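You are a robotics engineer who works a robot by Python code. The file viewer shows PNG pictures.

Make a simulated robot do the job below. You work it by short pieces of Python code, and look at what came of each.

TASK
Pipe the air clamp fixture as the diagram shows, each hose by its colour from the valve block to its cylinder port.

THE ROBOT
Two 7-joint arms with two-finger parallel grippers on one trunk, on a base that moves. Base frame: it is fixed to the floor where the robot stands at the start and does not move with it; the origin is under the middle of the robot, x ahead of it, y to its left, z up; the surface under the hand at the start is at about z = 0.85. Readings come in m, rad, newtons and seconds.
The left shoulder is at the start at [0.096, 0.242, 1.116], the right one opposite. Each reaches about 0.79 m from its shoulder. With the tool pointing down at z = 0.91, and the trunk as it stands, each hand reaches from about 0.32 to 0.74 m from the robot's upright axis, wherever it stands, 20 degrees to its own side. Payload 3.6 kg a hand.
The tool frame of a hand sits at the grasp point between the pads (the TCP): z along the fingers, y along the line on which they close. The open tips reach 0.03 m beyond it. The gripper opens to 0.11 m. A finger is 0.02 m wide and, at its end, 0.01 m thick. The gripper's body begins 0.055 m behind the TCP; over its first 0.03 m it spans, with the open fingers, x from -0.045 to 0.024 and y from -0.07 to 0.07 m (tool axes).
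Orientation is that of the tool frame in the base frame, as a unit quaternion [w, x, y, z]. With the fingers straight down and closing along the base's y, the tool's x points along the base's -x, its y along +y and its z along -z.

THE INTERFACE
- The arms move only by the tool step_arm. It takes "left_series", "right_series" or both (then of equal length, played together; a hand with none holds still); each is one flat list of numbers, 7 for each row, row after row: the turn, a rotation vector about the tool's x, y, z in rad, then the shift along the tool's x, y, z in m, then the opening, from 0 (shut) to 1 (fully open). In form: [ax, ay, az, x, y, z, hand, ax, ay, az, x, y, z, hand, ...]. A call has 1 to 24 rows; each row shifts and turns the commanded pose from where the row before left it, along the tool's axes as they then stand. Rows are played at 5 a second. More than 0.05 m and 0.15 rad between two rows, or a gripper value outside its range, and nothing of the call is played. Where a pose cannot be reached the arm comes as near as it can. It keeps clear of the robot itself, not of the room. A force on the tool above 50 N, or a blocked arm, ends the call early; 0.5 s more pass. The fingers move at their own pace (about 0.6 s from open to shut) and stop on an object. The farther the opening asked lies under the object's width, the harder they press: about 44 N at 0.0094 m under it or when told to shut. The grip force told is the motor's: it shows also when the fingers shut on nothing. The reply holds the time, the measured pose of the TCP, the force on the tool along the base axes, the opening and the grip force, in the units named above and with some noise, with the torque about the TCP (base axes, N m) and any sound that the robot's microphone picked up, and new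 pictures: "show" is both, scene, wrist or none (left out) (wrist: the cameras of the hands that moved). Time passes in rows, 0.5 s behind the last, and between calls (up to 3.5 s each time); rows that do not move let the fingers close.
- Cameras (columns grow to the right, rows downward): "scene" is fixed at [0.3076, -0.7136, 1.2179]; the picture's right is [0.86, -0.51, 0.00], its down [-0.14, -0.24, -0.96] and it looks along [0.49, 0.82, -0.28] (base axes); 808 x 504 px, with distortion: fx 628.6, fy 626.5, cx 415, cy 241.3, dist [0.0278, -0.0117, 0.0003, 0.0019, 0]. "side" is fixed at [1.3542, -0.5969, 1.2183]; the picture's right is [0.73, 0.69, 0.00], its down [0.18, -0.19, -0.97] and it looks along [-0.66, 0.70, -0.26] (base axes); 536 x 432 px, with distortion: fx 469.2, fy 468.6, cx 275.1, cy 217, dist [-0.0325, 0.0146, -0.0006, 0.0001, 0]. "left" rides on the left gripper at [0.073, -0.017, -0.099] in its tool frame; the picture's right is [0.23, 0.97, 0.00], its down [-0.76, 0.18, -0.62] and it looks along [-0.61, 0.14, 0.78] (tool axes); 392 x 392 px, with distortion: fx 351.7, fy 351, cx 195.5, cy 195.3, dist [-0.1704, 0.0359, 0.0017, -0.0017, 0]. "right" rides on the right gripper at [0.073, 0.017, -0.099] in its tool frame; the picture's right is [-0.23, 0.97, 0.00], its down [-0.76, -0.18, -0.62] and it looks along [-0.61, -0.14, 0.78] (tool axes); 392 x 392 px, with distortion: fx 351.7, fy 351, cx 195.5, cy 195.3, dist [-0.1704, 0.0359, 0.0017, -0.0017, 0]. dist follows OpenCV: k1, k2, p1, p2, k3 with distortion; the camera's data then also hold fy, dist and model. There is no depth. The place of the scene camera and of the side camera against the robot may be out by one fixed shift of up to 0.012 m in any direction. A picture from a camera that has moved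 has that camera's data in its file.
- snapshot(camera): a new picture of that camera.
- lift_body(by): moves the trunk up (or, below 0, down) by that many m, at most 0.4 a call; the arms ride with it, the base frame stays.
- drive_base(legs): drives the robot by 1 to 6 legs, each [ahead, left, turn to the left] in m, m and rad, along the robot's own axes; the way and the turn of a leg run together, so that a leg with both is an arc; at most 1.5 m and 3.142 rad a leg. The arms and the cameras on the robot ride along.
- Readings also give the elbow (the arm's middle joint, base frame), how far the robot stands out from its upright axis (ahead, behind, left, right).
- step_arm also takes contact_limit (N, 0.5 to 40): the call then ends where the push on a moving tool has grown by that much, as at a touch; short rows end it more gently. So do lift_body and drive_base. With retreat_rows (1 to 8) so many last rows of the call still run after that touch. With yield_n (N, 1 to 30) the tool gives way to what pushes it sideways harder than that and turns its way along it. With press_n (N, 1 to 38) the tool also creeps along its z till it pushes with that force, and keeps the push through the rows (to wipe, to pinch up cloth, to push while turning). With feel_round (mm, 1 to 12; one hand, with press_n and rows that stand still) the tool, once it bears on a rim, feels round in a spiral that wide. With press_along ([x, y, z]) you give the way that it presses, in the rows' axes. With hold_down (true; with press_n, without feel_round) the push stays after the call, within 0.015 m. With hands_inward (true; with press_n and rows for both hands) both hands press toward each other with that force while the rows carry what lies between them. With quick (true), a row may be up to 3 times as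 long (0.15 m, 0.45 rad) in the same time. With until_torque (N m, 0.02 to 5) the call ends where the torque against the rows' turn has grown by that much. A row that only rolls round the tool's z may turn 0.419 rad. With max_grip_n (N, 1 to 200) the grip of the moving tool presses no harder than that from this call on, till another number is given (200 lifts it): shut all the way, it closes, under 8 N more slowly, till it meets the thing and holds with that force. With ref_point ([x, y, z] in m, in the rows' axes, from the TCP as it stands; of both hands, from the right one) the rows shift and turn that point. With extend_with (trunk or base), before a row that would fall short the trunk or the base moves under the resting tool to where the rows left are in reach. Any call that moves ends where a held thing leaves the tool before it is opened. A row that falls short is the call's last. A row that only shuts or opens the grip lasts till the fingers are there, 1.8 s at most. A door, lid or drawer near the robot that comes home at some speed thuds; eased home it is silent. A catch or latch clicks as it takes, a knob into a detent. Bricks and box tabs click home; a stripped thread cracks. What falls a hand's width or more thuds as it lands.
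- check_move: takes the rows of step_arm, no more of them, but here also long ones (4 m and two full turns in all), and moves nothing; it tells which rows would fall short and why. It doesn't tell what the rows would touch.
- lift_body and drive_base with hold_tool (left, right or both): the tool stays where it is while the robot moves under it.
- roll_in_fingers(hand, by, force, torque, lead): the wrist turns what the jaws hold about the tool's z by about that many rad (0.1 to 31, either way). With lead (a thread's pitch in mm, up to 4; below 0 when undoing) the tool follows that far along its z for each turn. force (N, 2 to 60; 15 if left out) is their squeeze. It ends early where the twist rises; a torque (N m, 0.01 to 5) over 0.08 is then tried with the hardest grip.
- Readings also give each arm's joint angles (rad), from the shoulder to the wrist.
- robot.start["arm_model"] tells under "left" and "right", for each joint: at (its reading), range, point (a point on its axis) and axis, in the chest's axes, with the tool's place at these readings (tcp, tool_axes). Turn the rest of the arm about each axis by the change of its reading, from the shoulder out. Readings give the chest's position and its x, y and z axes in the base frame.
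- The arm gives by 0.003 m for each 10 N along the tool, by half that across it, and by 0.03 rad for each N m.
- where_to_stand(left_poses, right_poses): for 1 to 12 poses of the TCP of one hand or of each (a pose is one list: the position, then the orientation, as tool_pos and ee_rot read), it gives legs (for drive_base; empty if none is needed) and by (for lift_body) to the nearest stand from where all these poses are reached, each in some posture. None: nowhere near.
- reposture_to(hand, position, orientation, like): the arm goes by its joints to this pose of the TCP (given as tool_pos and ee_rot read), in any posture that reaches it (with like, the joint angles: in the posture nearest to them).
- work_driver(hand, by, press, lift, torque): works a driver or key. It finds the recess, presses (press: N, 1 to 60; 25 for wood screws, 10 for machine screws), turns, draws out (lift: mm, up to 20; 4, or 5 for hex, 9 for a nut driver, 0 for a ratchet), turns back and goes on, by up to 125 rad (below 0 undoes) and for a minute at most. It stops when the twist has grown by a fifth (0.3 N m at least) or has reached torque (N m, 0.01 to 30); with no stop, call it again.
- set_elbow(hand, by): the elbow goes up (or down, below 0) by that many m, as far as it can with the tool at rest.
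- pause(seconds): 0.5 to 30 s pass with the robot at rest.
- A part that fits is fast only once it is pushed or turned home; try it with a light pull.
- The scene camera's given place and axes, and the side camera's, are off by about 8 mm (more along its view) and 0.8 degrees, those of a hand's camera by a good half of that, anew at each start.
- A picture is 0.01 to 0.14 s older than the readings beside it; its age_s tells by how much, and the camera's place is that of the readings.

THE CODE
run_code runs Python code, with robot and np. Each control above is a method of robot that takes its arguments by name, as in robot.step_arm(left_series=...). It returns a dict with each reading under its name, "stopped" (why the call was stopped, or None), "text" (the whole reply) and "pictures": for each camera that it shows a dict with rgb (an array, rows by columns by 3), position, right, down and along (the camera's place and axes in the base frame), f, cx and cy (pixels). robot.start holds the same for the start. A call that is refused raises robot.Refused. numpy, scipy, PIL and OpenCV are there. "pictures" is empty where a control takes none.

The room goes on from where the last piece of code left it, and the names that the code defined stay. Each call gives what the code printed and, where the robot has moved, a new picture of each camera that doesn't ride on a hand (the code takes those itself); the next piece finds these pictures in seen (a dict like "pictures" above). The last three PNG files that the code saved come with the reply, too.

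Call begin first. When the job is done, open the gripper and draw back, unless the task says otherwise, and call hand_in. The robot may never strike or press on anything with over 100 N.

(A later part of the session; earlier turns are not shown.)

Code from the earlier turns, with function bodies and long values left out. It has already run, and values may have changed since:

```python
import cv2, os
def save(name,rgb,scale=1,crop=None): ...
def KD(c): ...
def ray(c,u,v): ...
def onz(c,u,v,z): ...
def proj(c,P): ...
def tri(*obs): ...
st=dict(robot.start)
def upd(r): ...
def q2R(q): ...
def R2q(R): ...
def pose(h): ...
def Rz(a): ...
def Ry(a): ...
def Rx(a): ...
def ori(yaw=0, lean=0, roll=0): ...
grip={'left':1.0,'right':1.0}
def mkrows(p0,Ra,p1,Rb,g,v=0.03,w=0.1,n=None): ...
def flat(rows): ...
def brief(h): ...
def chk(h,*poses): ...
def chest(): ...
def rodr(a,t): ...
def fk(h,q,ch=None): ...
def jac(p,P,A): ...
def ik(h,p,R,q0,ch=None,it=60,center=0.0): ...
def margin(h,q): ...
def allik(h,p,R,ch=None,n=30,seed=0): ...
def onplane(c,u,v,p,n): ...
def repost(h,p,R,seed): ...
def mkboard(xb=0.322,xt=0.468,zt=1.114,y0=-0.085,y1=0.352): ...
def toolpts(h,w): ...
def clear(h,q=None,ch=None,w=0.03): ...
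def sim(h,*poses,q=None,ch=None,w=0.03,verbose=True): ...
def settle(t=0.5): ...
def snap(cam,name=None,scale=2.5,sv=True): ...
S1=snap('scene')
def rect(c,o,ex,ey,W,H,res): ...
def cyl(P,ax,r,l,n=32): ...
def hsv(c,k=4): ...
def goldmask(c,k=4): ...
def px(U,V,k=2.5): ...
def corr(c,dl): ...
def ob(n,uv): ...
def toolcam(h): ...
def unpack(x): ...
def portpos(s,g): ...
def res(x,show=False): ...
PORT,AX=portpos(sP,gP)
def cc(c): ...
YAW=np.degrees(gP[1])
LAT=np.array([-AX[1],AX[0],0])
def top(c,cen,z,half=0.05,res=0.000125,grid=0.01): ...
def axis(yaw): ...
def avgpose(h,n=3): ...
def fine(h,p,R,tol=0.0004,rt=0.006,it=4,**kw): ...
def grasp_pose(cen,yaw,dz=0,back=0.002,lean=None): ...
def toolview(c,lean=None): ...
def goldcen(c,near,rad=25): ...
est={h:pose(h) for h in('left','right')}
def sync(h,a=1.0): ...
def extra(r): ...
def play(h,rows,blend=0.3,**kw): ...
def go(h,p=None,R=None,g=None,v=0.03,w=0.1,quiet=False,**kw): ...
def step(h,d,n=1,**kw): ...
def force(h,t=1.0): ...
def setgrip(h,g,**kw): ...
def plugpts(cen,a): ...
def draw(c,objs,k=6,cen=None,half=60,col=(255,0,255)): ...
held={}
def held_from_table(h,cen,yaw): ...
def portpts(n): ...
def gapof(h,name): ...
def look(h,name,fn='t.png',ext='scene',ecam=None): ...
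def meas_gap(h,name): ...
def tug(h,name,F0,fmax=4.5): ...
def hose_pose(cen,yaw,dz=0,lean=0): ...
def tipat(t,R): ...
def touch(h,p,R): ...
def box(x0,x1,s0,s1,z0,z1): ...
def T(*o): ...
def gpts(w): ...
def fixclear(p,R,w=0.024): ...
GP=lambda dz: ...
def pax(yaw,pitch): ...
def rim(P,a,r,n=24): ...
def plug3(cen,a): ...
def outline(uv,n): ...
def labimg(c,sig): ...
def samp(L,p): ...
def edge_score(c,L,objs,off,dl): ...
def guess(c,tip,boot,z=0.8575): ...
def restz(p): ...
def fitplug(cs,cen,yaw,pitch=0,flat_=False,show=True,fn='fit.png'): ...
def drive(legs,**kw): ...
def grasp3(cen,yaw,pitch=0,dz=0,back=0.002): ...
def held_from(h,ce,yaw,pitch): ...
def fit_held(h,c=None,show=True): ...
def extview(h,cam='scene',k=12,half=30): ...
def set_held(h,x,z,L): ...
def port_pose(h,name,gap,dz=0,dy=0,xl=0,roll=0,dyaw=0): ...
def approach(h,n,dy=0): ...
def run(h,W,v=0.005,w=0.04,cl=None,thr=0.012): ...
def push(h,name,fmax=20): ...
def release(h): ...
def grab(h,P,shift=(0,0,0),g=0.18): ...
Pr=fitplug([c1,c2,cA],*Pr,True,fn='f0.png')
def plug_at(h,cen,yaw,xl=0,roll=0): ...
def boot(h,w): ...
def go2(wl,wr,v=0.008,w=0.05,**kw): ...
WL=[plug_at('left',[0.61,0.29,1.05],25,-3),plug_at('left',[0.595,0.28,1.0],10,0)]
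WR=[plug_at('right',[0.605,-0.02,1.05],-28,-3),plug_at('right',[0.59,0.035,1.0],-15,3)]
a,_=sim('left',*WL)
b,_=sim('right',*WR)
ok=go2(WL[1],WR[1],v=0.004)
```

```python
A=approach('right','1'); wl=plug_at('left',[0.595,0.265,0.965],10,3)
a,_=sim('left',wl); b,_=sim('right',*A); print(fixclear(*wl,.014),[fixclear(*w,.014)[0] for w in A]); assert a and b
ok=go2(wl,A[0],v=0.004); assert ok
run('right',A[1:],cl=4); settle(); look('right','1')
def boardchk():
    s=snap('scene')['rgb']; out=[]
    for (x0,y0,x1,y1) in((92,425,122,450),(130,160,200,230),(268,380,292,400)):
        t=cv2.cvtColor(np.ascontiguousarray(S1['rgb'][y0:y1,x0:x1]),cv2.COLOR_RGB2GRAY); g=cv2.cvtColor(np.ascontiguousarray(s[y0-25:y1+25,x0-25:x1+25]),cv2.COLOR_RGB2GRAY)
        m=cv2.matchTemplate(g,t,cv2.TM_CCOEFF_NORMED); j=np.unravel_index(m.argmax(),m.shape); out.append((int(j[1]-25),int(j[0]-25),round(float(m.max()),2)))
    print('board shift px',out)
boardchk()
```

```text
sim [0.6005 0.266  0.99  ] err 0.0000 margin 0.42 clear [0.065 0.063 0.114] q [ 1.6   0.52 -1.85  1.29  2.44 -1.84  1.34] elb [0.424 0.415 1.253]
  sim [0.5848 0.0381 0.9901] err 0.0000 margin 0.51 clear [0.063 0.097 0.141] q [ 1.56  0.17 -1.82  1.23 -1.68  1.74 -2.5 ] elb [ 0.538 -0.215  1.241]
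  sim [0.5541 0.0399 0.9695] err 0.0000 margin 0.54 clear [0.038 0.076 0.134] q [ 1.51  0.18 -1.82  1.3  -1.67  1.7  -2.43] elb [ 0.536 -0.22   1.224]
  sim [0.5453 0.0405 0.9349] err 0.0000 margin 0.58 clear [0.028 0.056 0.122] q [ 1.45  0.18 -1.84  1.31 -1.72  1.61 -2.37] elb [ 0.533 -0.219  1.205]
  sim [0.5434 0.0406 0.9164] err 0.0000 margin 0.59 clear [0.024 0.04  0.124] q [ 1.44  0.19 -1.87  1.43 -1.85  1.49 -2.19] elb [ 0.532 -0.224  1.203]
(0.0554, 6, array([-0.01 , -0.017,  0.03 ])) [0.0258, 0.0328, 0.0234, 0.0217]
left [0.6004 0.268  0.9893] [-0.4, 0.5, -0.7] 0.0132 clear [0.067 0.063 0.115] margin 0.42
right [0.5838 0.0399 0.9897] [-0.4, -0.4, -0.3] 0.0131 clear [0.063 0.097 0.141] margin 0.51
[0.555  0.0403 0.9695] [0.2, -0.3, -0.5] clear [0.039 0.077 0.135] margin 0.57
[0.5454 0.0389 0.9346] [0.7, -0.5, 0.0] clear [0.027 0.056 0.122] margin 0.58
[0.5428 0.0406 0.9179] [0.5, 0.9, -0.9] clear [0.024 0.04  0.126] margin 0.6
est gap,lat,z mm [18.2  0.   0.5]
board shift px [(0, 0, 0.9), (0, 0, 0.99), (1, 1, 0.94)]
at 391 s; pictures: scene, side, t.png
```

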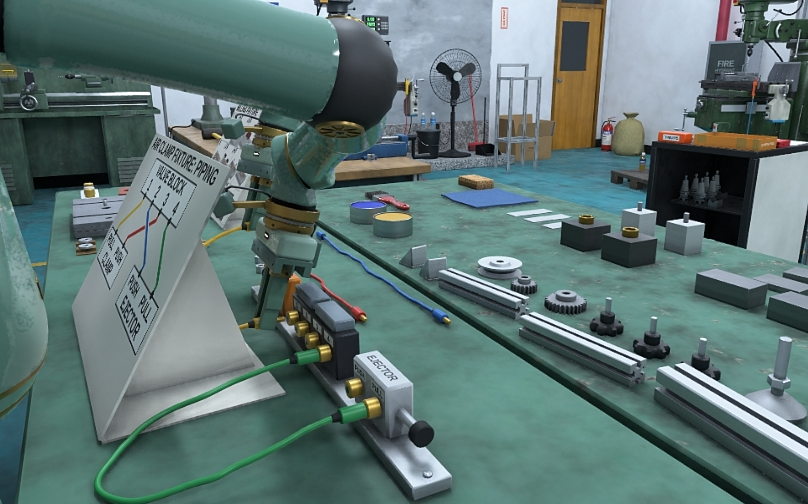

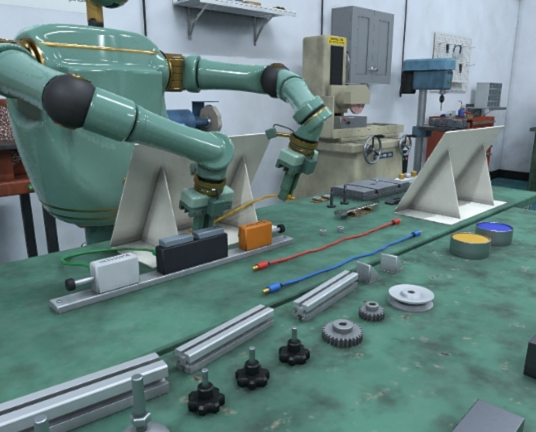

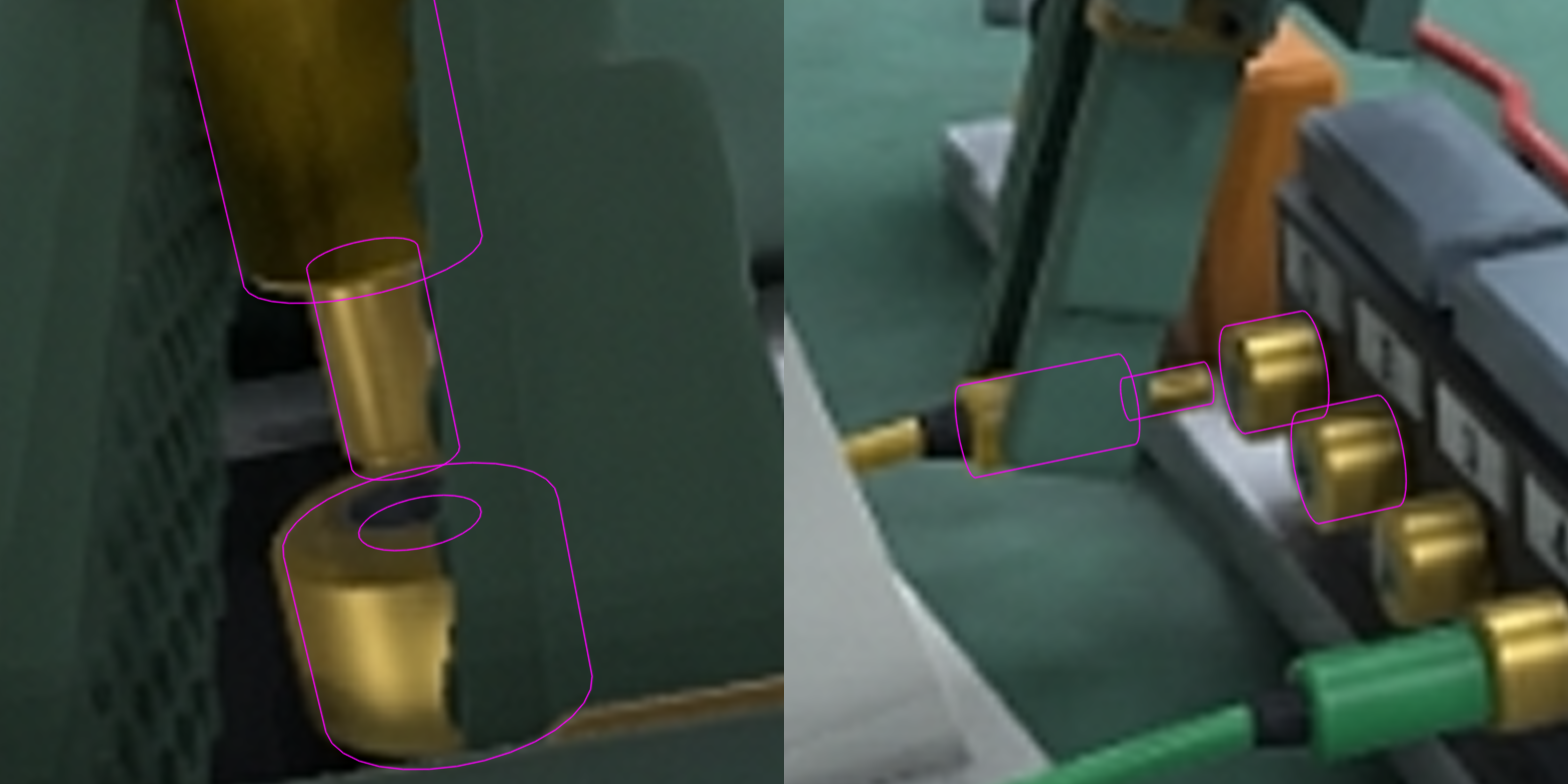

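```python
step('right',[0,0,-0.0005]+0.001*AX,1,blend=0)
F0,sn=push('right','1')
if sn: tug('right','1',F0)
look('right','1','t0.png'); boardchk()
```

```text
0 [16.8 -0.9 -0.8] [ 0.   0.4 -0.6] 
1 [14.4 -0.4 -1.1] [-0.6  0.3 -0.9] 
2 [13.9 -0.2 -1.5] [-0.9 -0.2 -0.6] 
3 [12.2  1.1 -1. ] [-3.5 -1.3  2.1] 
4 [11.3 -0.1  0.4] [-3.6 -0.7  3.3] 
5 [10.6 -0.1 -0.3] [-5.2 -0.1  4.2] 
6 [8.3 0.  0.4] [-3.1 -1.   1.9] 
7 [ 5.5 -0.3 -0.5] [-6.7  0.6  1.4] 
8 [ 5.6 -0.8 -1.1] [-10.2  -0.9   1.3] 
9 [ 5.3 -0.9 -1.2] [-12.9  -0.1   1.8] 
10 [ 5.6  0.3 -0.4] [-15.4  -1.4   3.7] 
MSG heard: snap
11 [ 0.8 -0.5 -0.3] [-10.9  -0.3   4.8] snap
12 [ 1.2 -0.4 -1.2] [-15.5  -0.9   4.2] 
tug [ 1.2 -0.4 -1.2] [-15.   -1.5   4.7]
tug [ 1.2 -0.4 -1.2] [-11.5  -0.8   3.6]
tug [ 1.1 -0.4 -1.3] [-4.2  0.4  4.4]
tug [ 1.1 -0.5 -1.3] [-0.3  0.3  4. ]
tug [ 1.1 -0.4 -1.3] [ 4.9 -0.6  2.8]
relaxed [ 1.2 -0.5 -1.4] [1.6 0.1 1.9]
est gap,lat,z mm [ 1.1 -0.4 -1.4]
board shift px [(0, 0, 0.9), (0, 0, 0.99), (0, 1, 0.92)]
at 415 s; pictures: scene, side, t0.png
```

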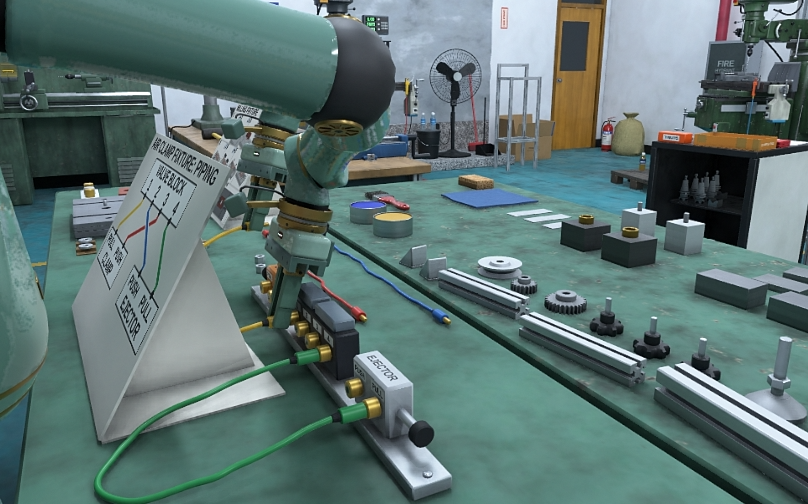

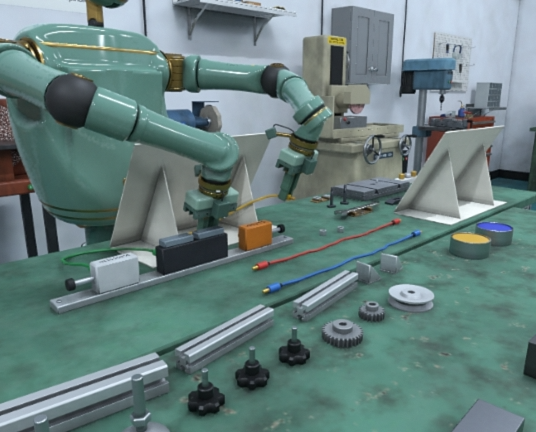

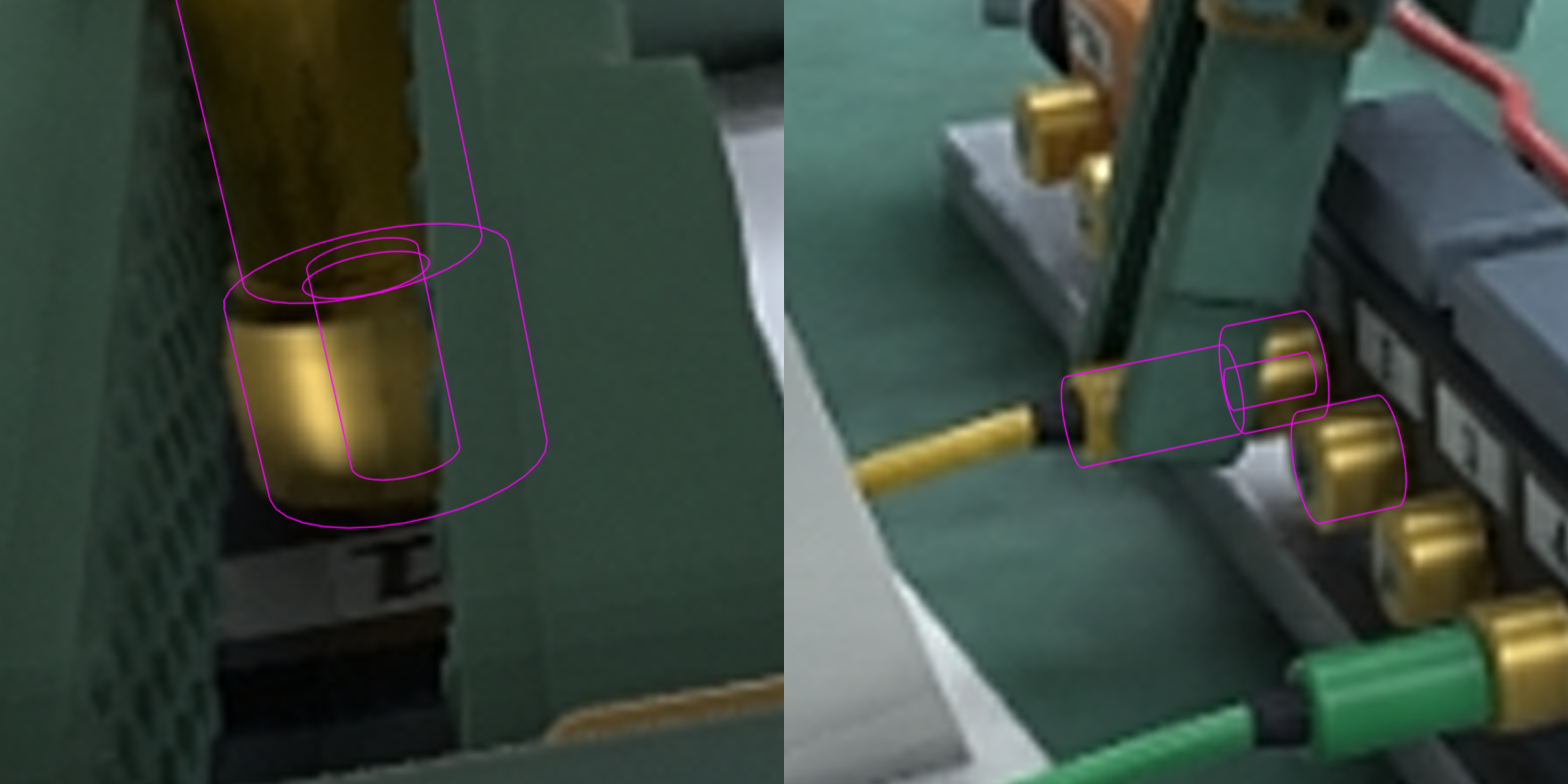

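```python
release('right'); go('right',[0.66,-0.2,1.04],ori(-60,12),v=0.02)
A=approach('left','CL'); ok,_=sim('left',*A,port_pose('left','CL',0)); print([fixclear(*w,.014)[0] for w in A+[port_pose('left','CL',0)]]); assert ok
run('left',A[:1],v=0.004); boardchk()
run('left',A[1:],cl=4); settle(); look('left','CL'); boardchk(); snap('left','c1')
```

```text
grip right 0.0224 0.2
[0.5931 0.0395 0.9785] [0.0, 0.4, 0.2] clear [0.061 0.093 0.139] margin 0.54
[0.6376 0.0396 1.0031] [-0.5, 0.1, 0.1] clear [0.098 0.116 0.142] margin 0.44
right p [ 0.6608 -0.1987  1.0382] z [-0.105  0.184 -0.977] x [-0.489  0.846  0.212] F [-0.8, -0.6, -0.8] w 0.0224 gf 0.0 elb [0.4757, -0.4311, 1.278] q [1.726, 0.908, -1.806, 1.635, -1.794, 1.576, -1.749] stop None
  sim [0.5901 0.1745 0.9906] err 0.0000 margin 0.30 clear [0.067 0.062 0.083] q [ 1.61  0.29 -1.86  1.23  2.56 -1.96  1.35] elb [0.458 0.349 1.245]
  sim [0.5594 0.1764 0.9701] err 0.0000 margin 0.31 clear [0.041 0.045 0.074] q [ 1.57  0.33 -1.88  1.33  2.54 -1.92  1.38] elb [0.453 0.361 1.234]
  sim [0.5505 0.1769 0.9354] err 0.0000 margin 0.39 clear [0.035 0.019 0.056] q [ 1.5   0.35 -1.87  1.36  2.41 -1.83  1.35] elb [0.448 0.366 1.214]
  sim [0.5487 0.1771 0.9164] err 0.0000 margin 0.58 clear [0.03  0.003 0.057] q [ 1.47  0.41 -1.86  1.5   2.16 -1.66  1.38] elb [0.438 0.384 1.206]
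  sim [0.5666 0.176  0.9164] err 0.0000 margin 0.68 clear [0.046 0.008 0.051] q [ 1.47  0.37 -1.85  1.41  2.19 -1.68  1.33] elb [0.443 0.373 1.204]
[0.0372, 0.0382, 0.0285, 0.0249, 0.0079]
Traceback (most recent call last):
  File "code61", line 3, in <module>
    A=approach('left','CL'); ok,_=sim('left',*A,port_pose('left','CL',0)); print([fixclear(*w,.014)[0] for w in A+[port_pose('left','CL',0)]]); assert ok
                                                                                                                                                       ^^
AssertionError
at 425 s; pictures: scene, side
```

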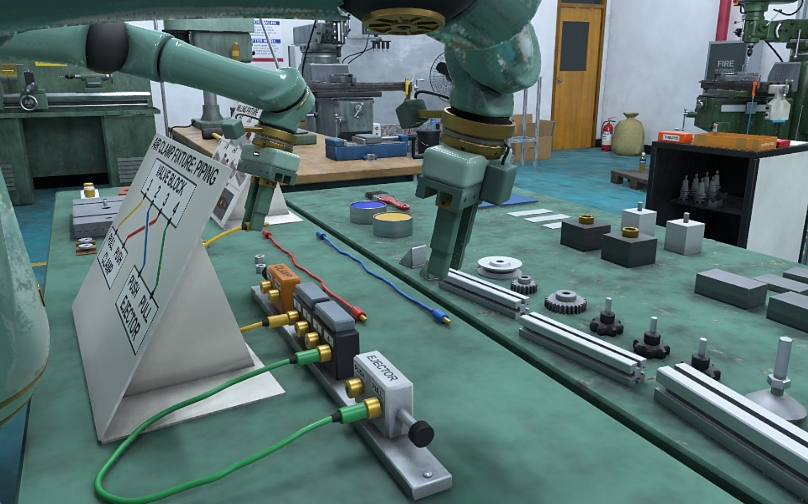

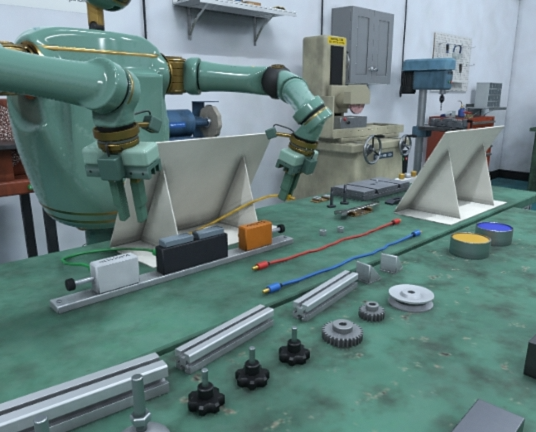

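```python
drive([[0.0,0,-0.2]],hold_tool='both'); brief('left')
upd(robot.set_elbow(hand='left',by=0.05)); sync('left'); brief('left')
ok,_=sim('left',*A,port_pose('left','CL',0)); boardchk()
```

```text
drive None [0.1433, 0.0008, -0.061] [0.1766, -0.002, 1.269]
left p [0.6018 0.2684 0.9886] z [-0.342 -0.059 -0.938] x [-0.924 -0.161  0.348] F [0.2, 0.6, -0.6] w 0.0132 gf 44.5 elb [0.4443, 0.448, 1.259] q [1.644, 0.878, -1.873, 1.571, 2.402, -1.787, 1.429] stop None
left p [0.6019 0.2685 0.9881] z [-0.343 -0.06  -0.938] x [-0.923 -0.163  0.348] F [-0.7, 0.1, 0.1] w 0.0132 gf 43.8 elb [0.4568, 0.4285, 1.2992] q [1.845, 0.798, -2.21, 1.56, 2.477, -1.56, 1.265] stop None
  sim [0.5901 0.1745 0.9906] err 0.0000 margin 0.28 clear [0.067 0.096 0.131] q [ 1.8   0.54 -2.16  1.5   2.58 -1.64  1.25] elb [0.498 0.359 1.297]
  sim [0.5594 0.1764 0.9701] err 0.0000 margin 0.30 clear [0.041 0.082 0.122] q [ 1.76  0.56 -2.18  1.58  2.55 -1.59  1.27] elb [0.495 0.366 1.286]
  sim [0.5505 0.1769 0.9354] err 0.0000 margin 0.37 clear [0.035 0.059 0.105] q [ 1.69  0.57 -2.19  1.6   2.43 -1.49  1.26] elb [0.495 0.368 1.267]
  sim [0.5487 0.1771 0.9164] err 0.0000 margin 0.36 clear [0.03  0.04  0.104] q [ 1.69  0.61 -2.21  1.72  2.17 -1.31  1.34] elb [0.489 0.38  1.265]
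  sim [0.5666 0.176  0.9164] err 0.0000 margin 0.38 clear [0.046 0.049 0.101] q [ 1.68  0.58 -2.19  1.64  2.21 -1.33  1.29] elb [0.492 0.373 1.262]
board shift px [(0, 0, 0.9), (0, 0, 1.0), (0, 0, 0.99)]
at 428 s; pictures: scene, side
```

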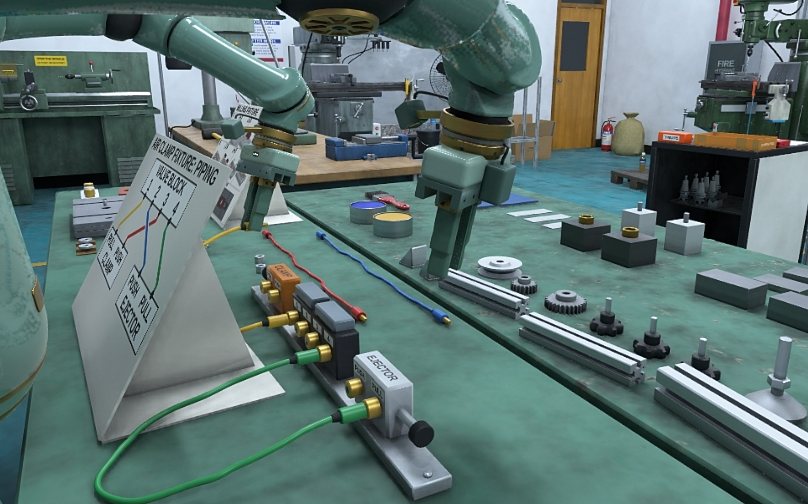

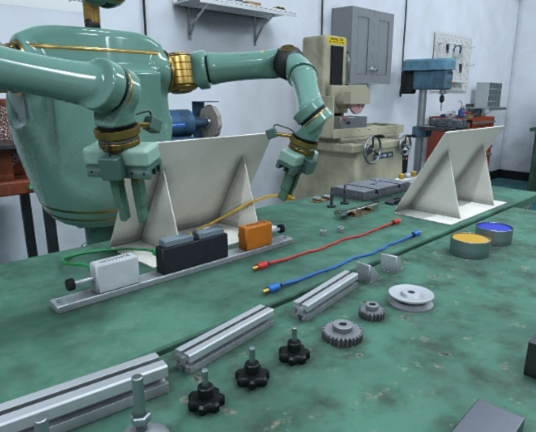

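```python
run('left',A[:1],v=0.004); boardchk()
run('left',A[1:],cl=4); settle(); look('left','CL'); boardchk(); snap('left','c1')
```

```text
[0.5889 0.1758 0.9921] [0.8, 0.0, 0.0] clear [0.066 0.1   0.123] margin 0.3
board shift px [(0, 0, 0.9), (0, 0, 0.99), (0, 0, 0.99)]
[0.5581 0.1768 0.9719] [0.0, -0.6, -0.5] clear [0.04  0.079 0.115] margin 0.34
[0.5508 0.1769 0.9346] [-0.1, 0.6, -0.3] clear [0.036 0.055 0.096] margin 0.45
[0.5486 0.1774 0.918 ] [-1.0, -0.1, 0.6] clear [0.029 0.037 0.095] margin 0.44
est gap,lat,z mm [18.   0.1  0.5]
board shift px [(0, 0, 0.9), (0, 0, 0.99), (0, 0, 0.99)]
at 440 s; pictures: scene, side, t.png, c1.png
```

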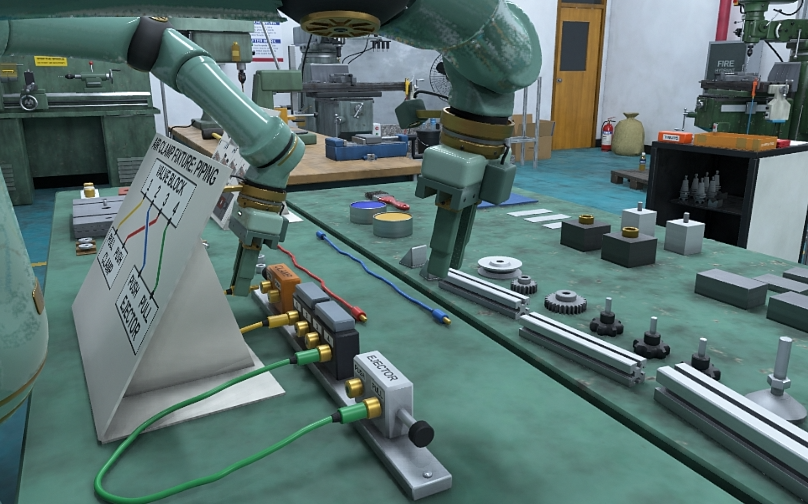

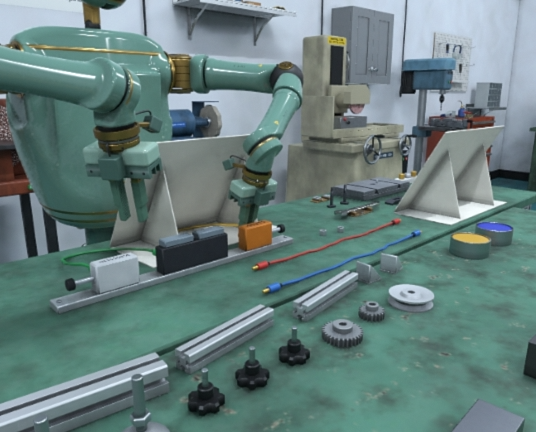

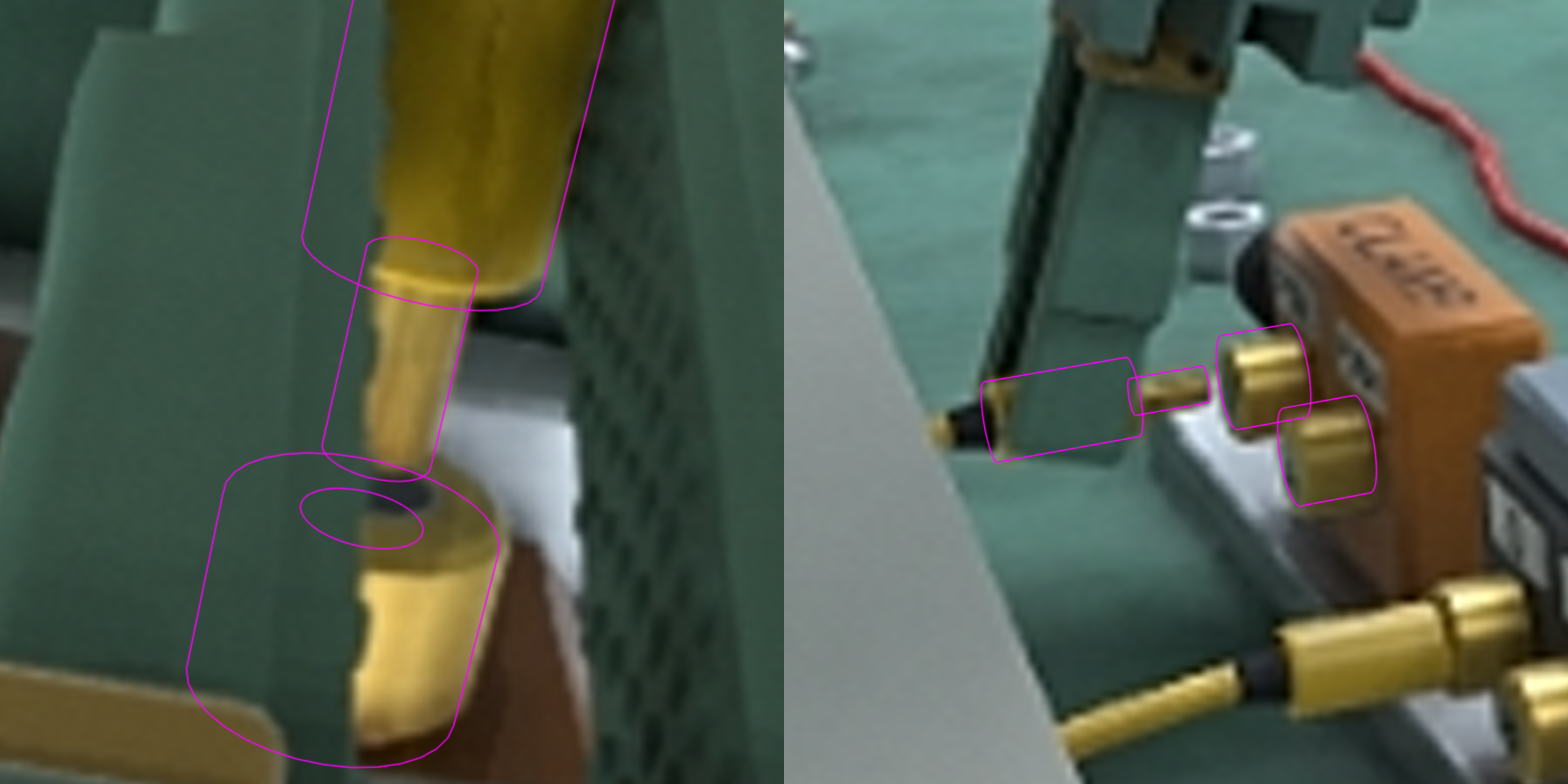

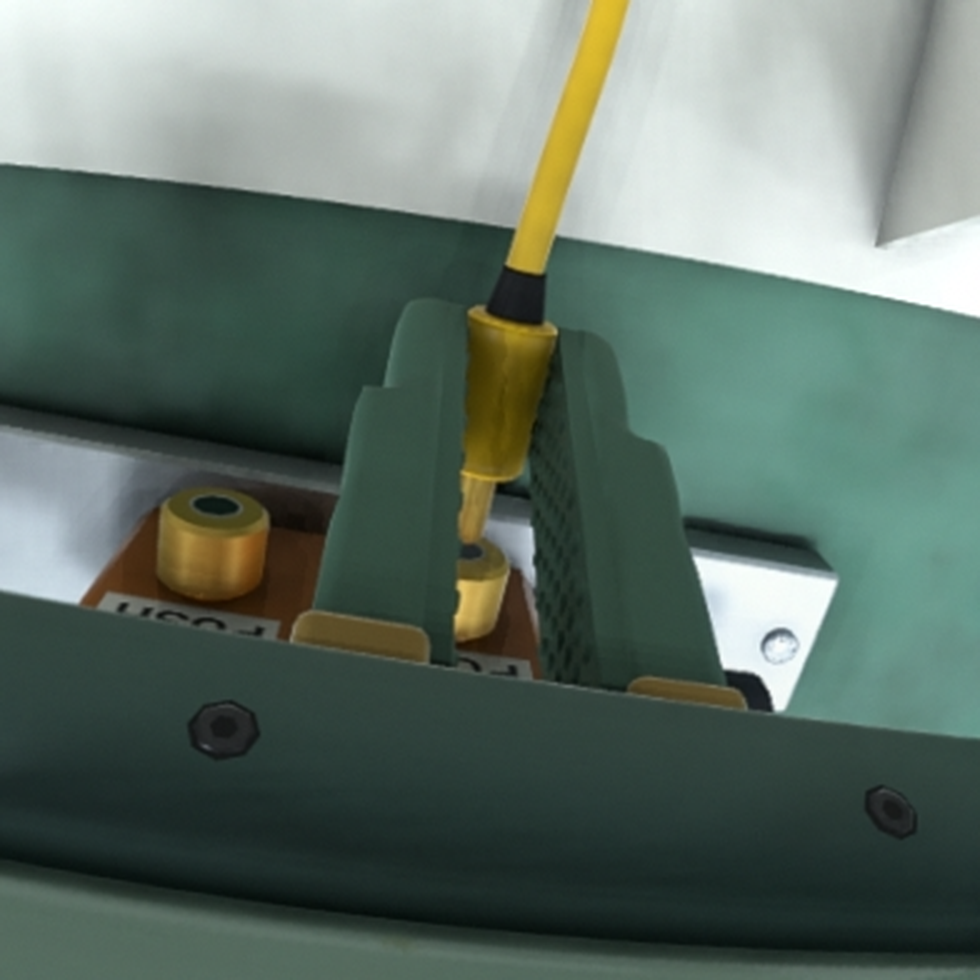

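```python
step('left',[0,0,-0.0007]+0.0003*LAT+0.001*AX,1,blend=0)
F0,sn=push('left','CL')
if sn: tug('left','CL',F0)
look('left','CL','t0.png'); boardchk()
```

```text
0 [15.9  0.1  0.2] [-1.6 -0.1 -0.1] 
1 [14.9  1.9  0.4] [ 0.3 -0.9  0.5] 
2 [13.4 -0.5  1.1] [-0.2 -0.5  0.7] 
3 [12.8  0.4  0.1] [-1.  -0.7  0.5] 
4 [11.6 -0.2 -0.4] [-2.4  2.4 -1.4] 
5 [11.4 -0.2 -1.2] [-4.1  1.6 -0.1] 
6 [8.9 0.5 0.1] [-3.9  1.9 -0.1] 
7 [7.7 0.2 0.7] [-4.6  3.  -0.3] 
8 [ 6.7  0.9 -1. ] [-7.4  1.2 -2.7] 
9 [ 6.8 -0.4 -0.3] [-10.7   1.8  -1.1] 
10 [ 6.4  1.7 -0.4] [-15.1   2.4   2.8] 
MSG heard: snap
11 [1.1 0.8 0.2] [-12.    2.1   1.2] snap
12 [ 0.1  0.6 -0.5] [-14.6   3.3   4.1] 
tug [ 0.1  0.6 -0.5] [-14.6   2.4   5.3]
tug [ 0.2  0.7 -0.6] [-7.7  2.7  1.2]
tug [ 0.1  0.6 -0.6] [-2.1  0.2 -2. ]
tug [ 0.2  0.7 -0.6] [ 4.5  0.3 -1.3]
tug [ 0.1  0.6 -0.5] [ 6.8 -0.4 -4.3]
relaxed [ 0.2  0.7 -0.6] [ 1.5 -3.  -0.4]
est gap,lat,z mm [ 0.2  0.7 -0.6]
board shift px [(0, 0, 0.9), (0, 0, 0.99), (0, 0, 0.99)]
at 464 s; pictures: scene, side, t0.png
```

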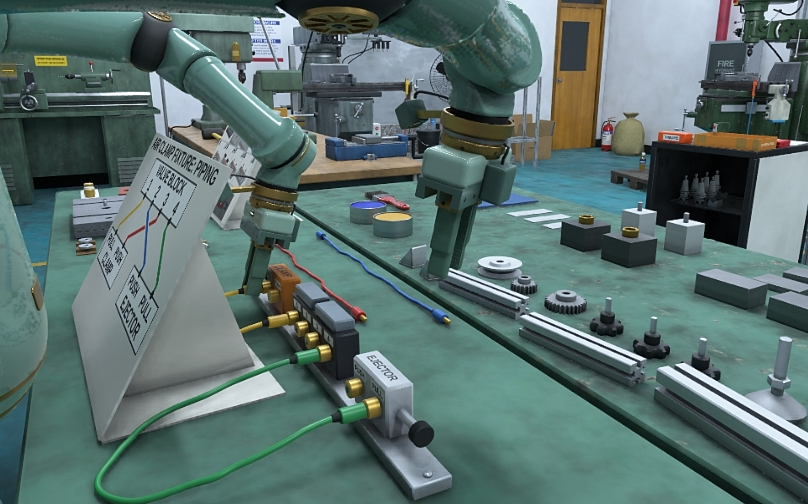

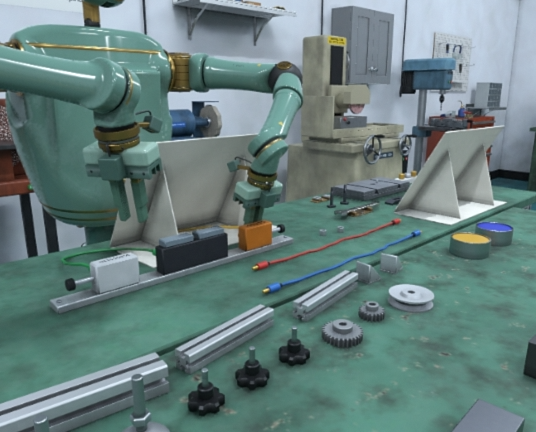

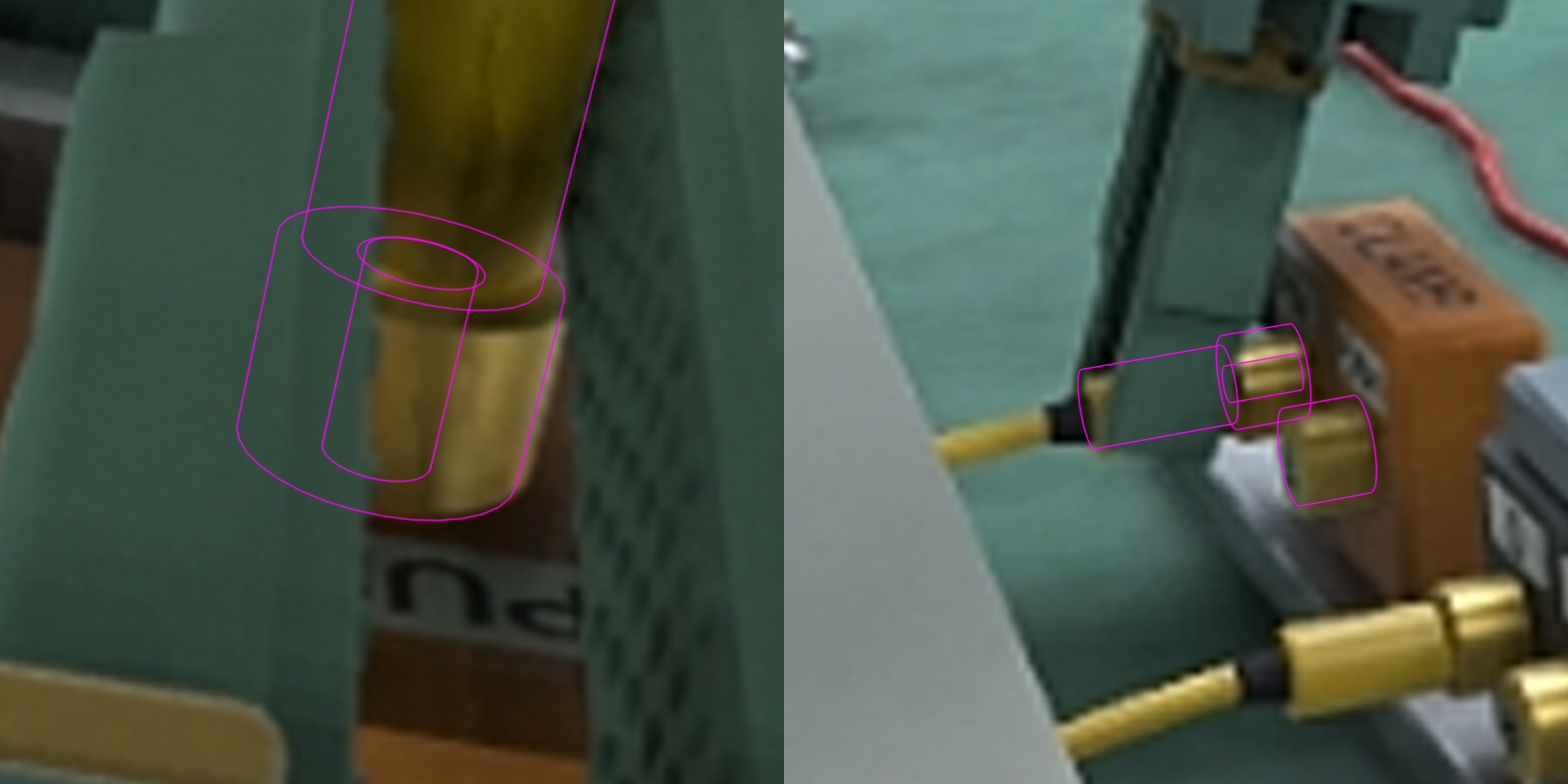

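```python
release('left'); 
W=[([0.63,0.36,1.05],ori(60,10))]; ok,_=sim('left',*W); assert ok; run('left',W,v=0.015,w=0.08)
drive([[-0.002,0.11,0.0],[0,0,0.37]],hold_tool='both'); brief('left'); brief('right'); print(clear('left'),clear('right')); boardchk()
Pb=(np.array([0.788,0.012,0.8575]),-93.5,0)
W=[([0.74,-0.03,1.0],ori(-93,17))]; ok,_=sim('right',*W,grasp3(*Pb,0.05),grasp3(*Pb))
```

```text
grip left 0.0223 0.1
[0.5992 0.1759 0.9792] [-0.3, -0.2, -0.2] clear [0.066 0.094 0.119] margin 0.38
[0.6452 0.1766 1.0059] [1.0, -0.6, -0.1] clear [0.104 0.116 0.126] margin 0.38
  sim [0.63 0.36 1.05] err 0.0000 margin 0.31 clear [0.089 0.117 0.131] q [ 2.05  1.07 -2.26  1.58  2.39 -1.5   1.9 ] elb [0.389 0.489 1.323]
[0.6279 0.3581 1.0504] [-0.1, 0.8, 0.3] clear [0.087 0.132 0.194] margin 0.42
drive None [0.1504, 0.1067, 0.302] [0.1816, 0.1181, 1.2665]
left p [0.6301 0.3586 1.0512] z [-0.092 -0.149 -0.985] x [-0.498 -0.85   0.175] F [-0.8, 0.8, 0.8] w 0.0223 gf 0.2 elb [0.3957, 0.5146, 1.3101] q [1.833, 0.309, -1.976, 1.246, 2.487, -1.548, 2.005] stop None
right p [ 0.66   -0.1988  1.0387] z [-0.1    0.179 -0.979] x [-0.496  0.844  0.204] F [0.7, 0.2, -0.1] w 0.0224 gf 0.0 elb [0.4331, -0.3763, 1.2673] q [1.796, 1.436, -1.855, 1.763, -1.883, 1.684, -2.014] stop None
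[0.089 0.137 0.215] [0.156 0.211 0.194]
board shift px [(0, 0, 0.92), (0, 0, 1.0), (0, 0, 0.99)]
  sim [ 0.74 -0.03  1.  ] err 0.0000 margin 0.71 clear [0.157 0.159 0.148] q [ 1.6   0.98 -1.76  1.54 -1.76  1.3  -1.09] elb [ 0.533 -0.28   1.249]
  sim [0.7876 0.0052 0.9318] err 0.0000 margin 0.81 clear [0.198 0.125 0.1  ] q [ 1.45  0.73 -1.74  1.14 -1.68  1.21 -1.21] elb [ 0.563 -0.211  1.209]
  sim [0.7876 0.0052 0.8818] err 0.0000 margin 0.83 clear [0.22  0.102 0.077] q [ 1.35  0.67 -1.72  1.02 -1.65  1.13 -1.26] elb [ 0.562 -0.194  1.181]
at 480 s; pictures: scene, side
```

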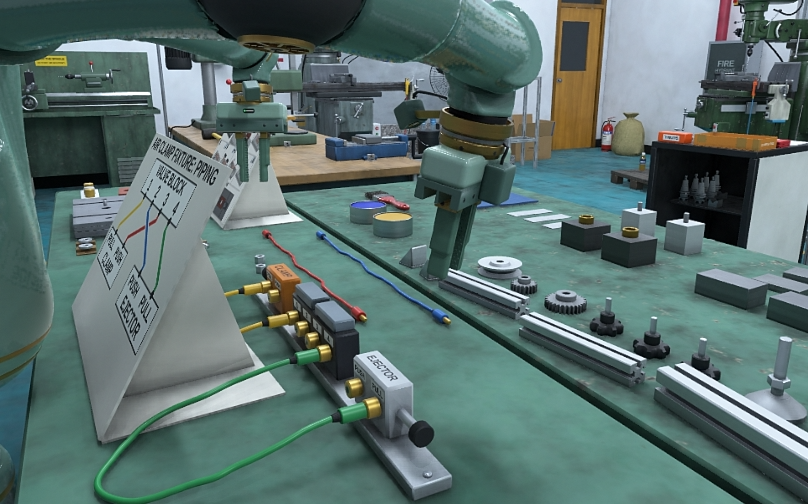

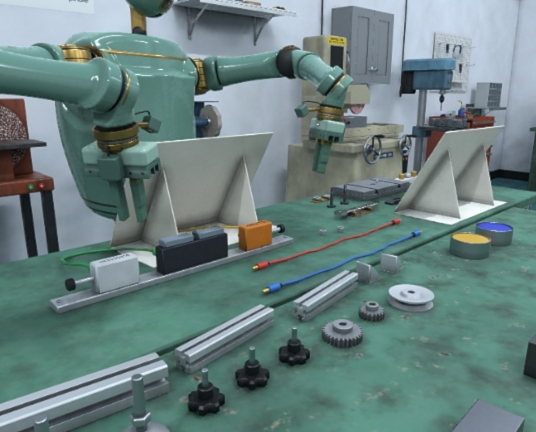

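```python
def hover(h,P,g=0.22):
    ok,_=sim(h,grasp3(*P,0.055),grasp3(*P)); assert ok
    go(h,*grasp3(*P,0.055),g=g,v=0.015,quiet=True); settle(1.0); c1=snap(h)
    P=fitplug([c1],*P,True,show=False)
    go(h,*grasp3(*P,0.025),v=0.006); print(clear(h)); settle(); c2=snap(h,'c1')
    fitplug([c1,c2,snap('scene'),snap('side')],*P,False,fn='f1.png')
    return fitplug([c1,c2],*P,True,show=False)
go('right',*W[0],g=0.5,v=0.02); settle(); c=snap('right'); Pb=fitplug([c],*Pb,True,fn='f0.png')
Pb=hover('right',Pb)
```

```text
right p [ 0.7401 -0.0311  0.9966] z [ 0.012  0.292 -0.956] x [0.05  0.955 0.292] F [-0.2, 0.0, 0.1] w 0.0554 gf 0.1 elb [0.5335, -0.2795, 1.2434] q [1.573, 0.983, -1.724, 1.534, -1.777, 1.316, -1.093] stop None
plug [0.7899 0.013  0.8575] yaw -93.3 pitch 0.0 off [-0. -0.] score 2057
  sim [0.7895 0.0062 0.9368] err 0.0000 margin 0.84 clear [0.199 0.126 0.1  ] q [ 1.45  0.73 -1.71  1.14 -1.7   1.24 -1.22] elb [ 0.563 -0.21   1.209]
  sim [0.7895 0.0062 0.8818] err 0.0000 margin 0.86 clear [0.222 0.099 0.075] q [ 1.33  0.66 -1.69  1.   -1.67  1.15 -1.28] elb [ 0.562 -0.192  1.178]
plug [0.7898 0.0128 0.8575] yaw -93.4 pitch 0.0 off [-0. -0.] score 2005
right p [0.7895 0.0062 0.9079] z [ 0.017  0.293 -0.956] x [0.057 0.954 0.294] F [-0.3, 0.7, -1.0] w 0.0241 gf 0.0 elb [0.5634, -0.2022, 1.1915] q [1.384, 0.695, -1.691, 1.075, -1.695, 1.196, -1.246] stop None
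[0.23  0.112 0.087]
plug [0.7899 0.0118 0.8578] yaw -93.4 pitch 1.4 off [-0.6 -1.9  2.1 -2.7 -1.5 -1.5  0.5  0.6] score 6044
plug [0.7905 0.0126 0.8575] yaw -93.5 pitch 0.0 off [-1.1 -0.1  1.4 -0.5] score 3834
at 488 s; pictures: scene, side, f0.png, c1.png, f1.png
```

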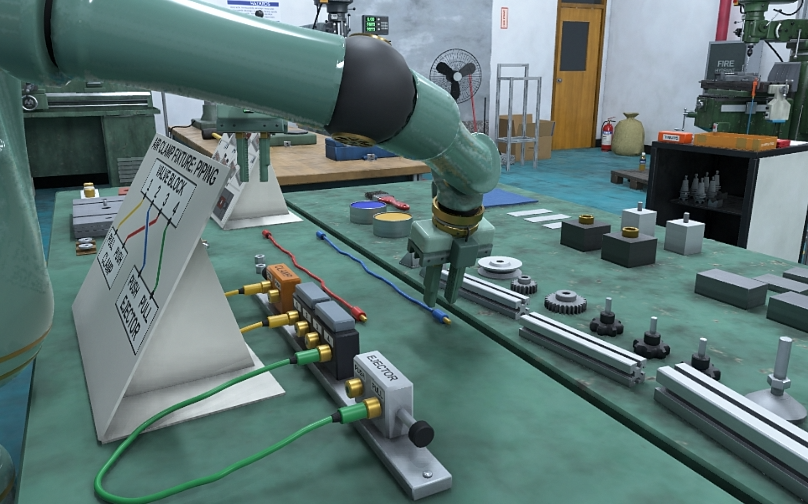

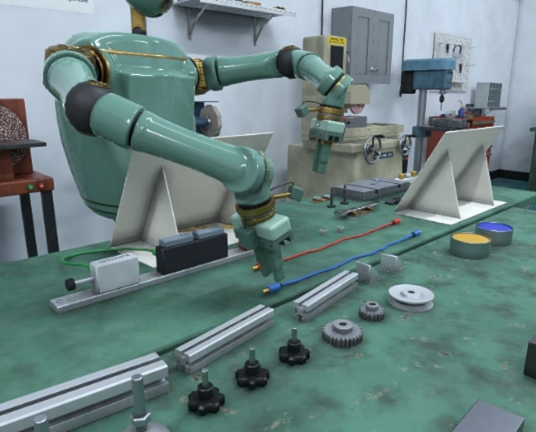

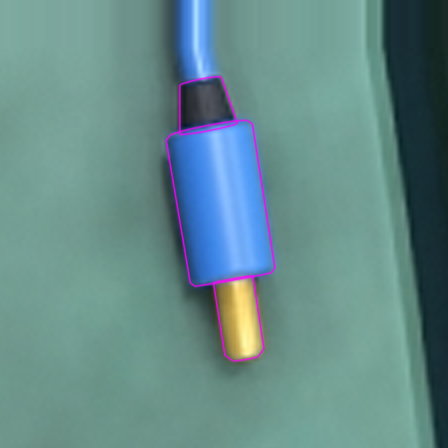

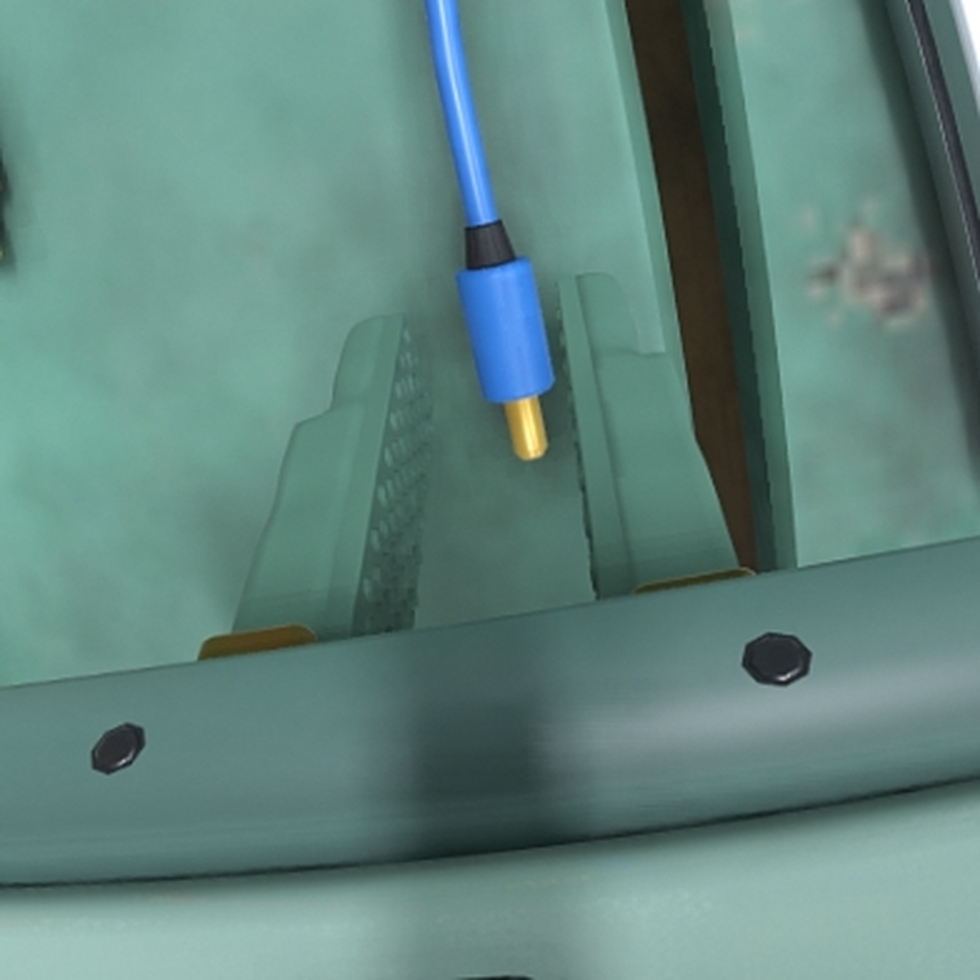

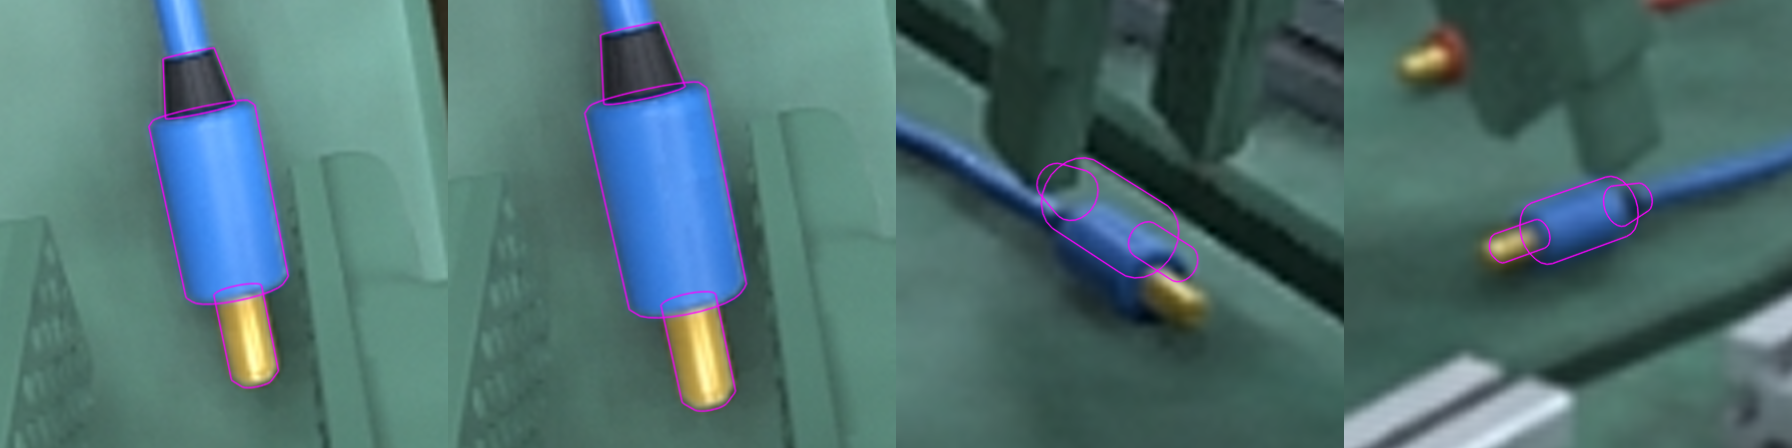

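```python
grab('right',Pb,g=0.22)
W=[plug_at('right',[0.755,-0.06,0.90],-100),plug_at('right',[0.68,-0.2,0.92],-105),plug_at('right',[0.655,-0.27,0.93],-105)]
ok,_=sim('right',*W); print([fixclear(*w,.014)[0] for w in W]); assert ok
run('right',W,v=0.008); settle()
```

```text
STOPPED stopped in row 13 (right hand): the force on the tool changed by as much as was asked; the commanded pose now lies on the row's line, as far along as the tool got
touch [ 0.8 -2.   0.4] 0.0241
grip right 0.0135 44.4
held shift mm -2.0 (array([-0.0001,  0.    ,  0.0264]), array([-0.9563,  0.    , -0.2924]))
held shift mm -0.0 (array([-0.0001,  0.    ,  0.0264]), array([-0.9563,  0.    , -0.2924]))
right p [0.7892 0.0037 0.8973] z [ 0.019  0.292 -0.956] x [0.06  0.954 0.292] F [0.1, 0.8, -0.3] w 0.0135 gf 43.5 elb [0.5615, -0.1991, 1.188] q [1.361, 0.682, -1.688, 1.049, -1.695, 1.178, -1.25] stop None
  sim [ 0.7537 -0.0675  0.9253] err 0.0000 margin 0.86 clear [0.207 0.118 0.095] q [ 1.4   0.99 -1.7   1.4  -1.76  1.15 -1.07] elb [ 0.527 -0.283  1.211]
  sim [ 0.678  -0.2074  0.9453] err 0.0000 margin 0.82 clear [0.18  0.152 0.144] q [ 1.39  1.45 -1.71  1.69 -1.72  1.12 -1.16] elb [ 0.426 -0.379  1.243]
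  sim [ 0.653  -0.2774  0.9553] err 0.0000 margin 0.82 clear [0.19  0.205 0.195] q [ 1.38  1.6  -1.72  1.66 -1.63  1.16 -1.39] elb [ 0.384 -0.4    1.256]
[0.0873, 0.0609, 0.0513]
[ 0.7529 -0.0655  0.9262] [0.0, 0.0, 0.3] clear [0.204 0.146 0.136] margin 0.87
[ 0.6768 -0.2063  0.9445] [-0.3, -0.5, -0.3] clear [0.181 0.193 0.191] margin 0.82
[ 0.6514 -0.2785  0.9531] [0.4, -0.1, 0.2] clear [0.219 0.236 0.202] margin 0.84
at 509 s; pictures: scene, side, held.png
```

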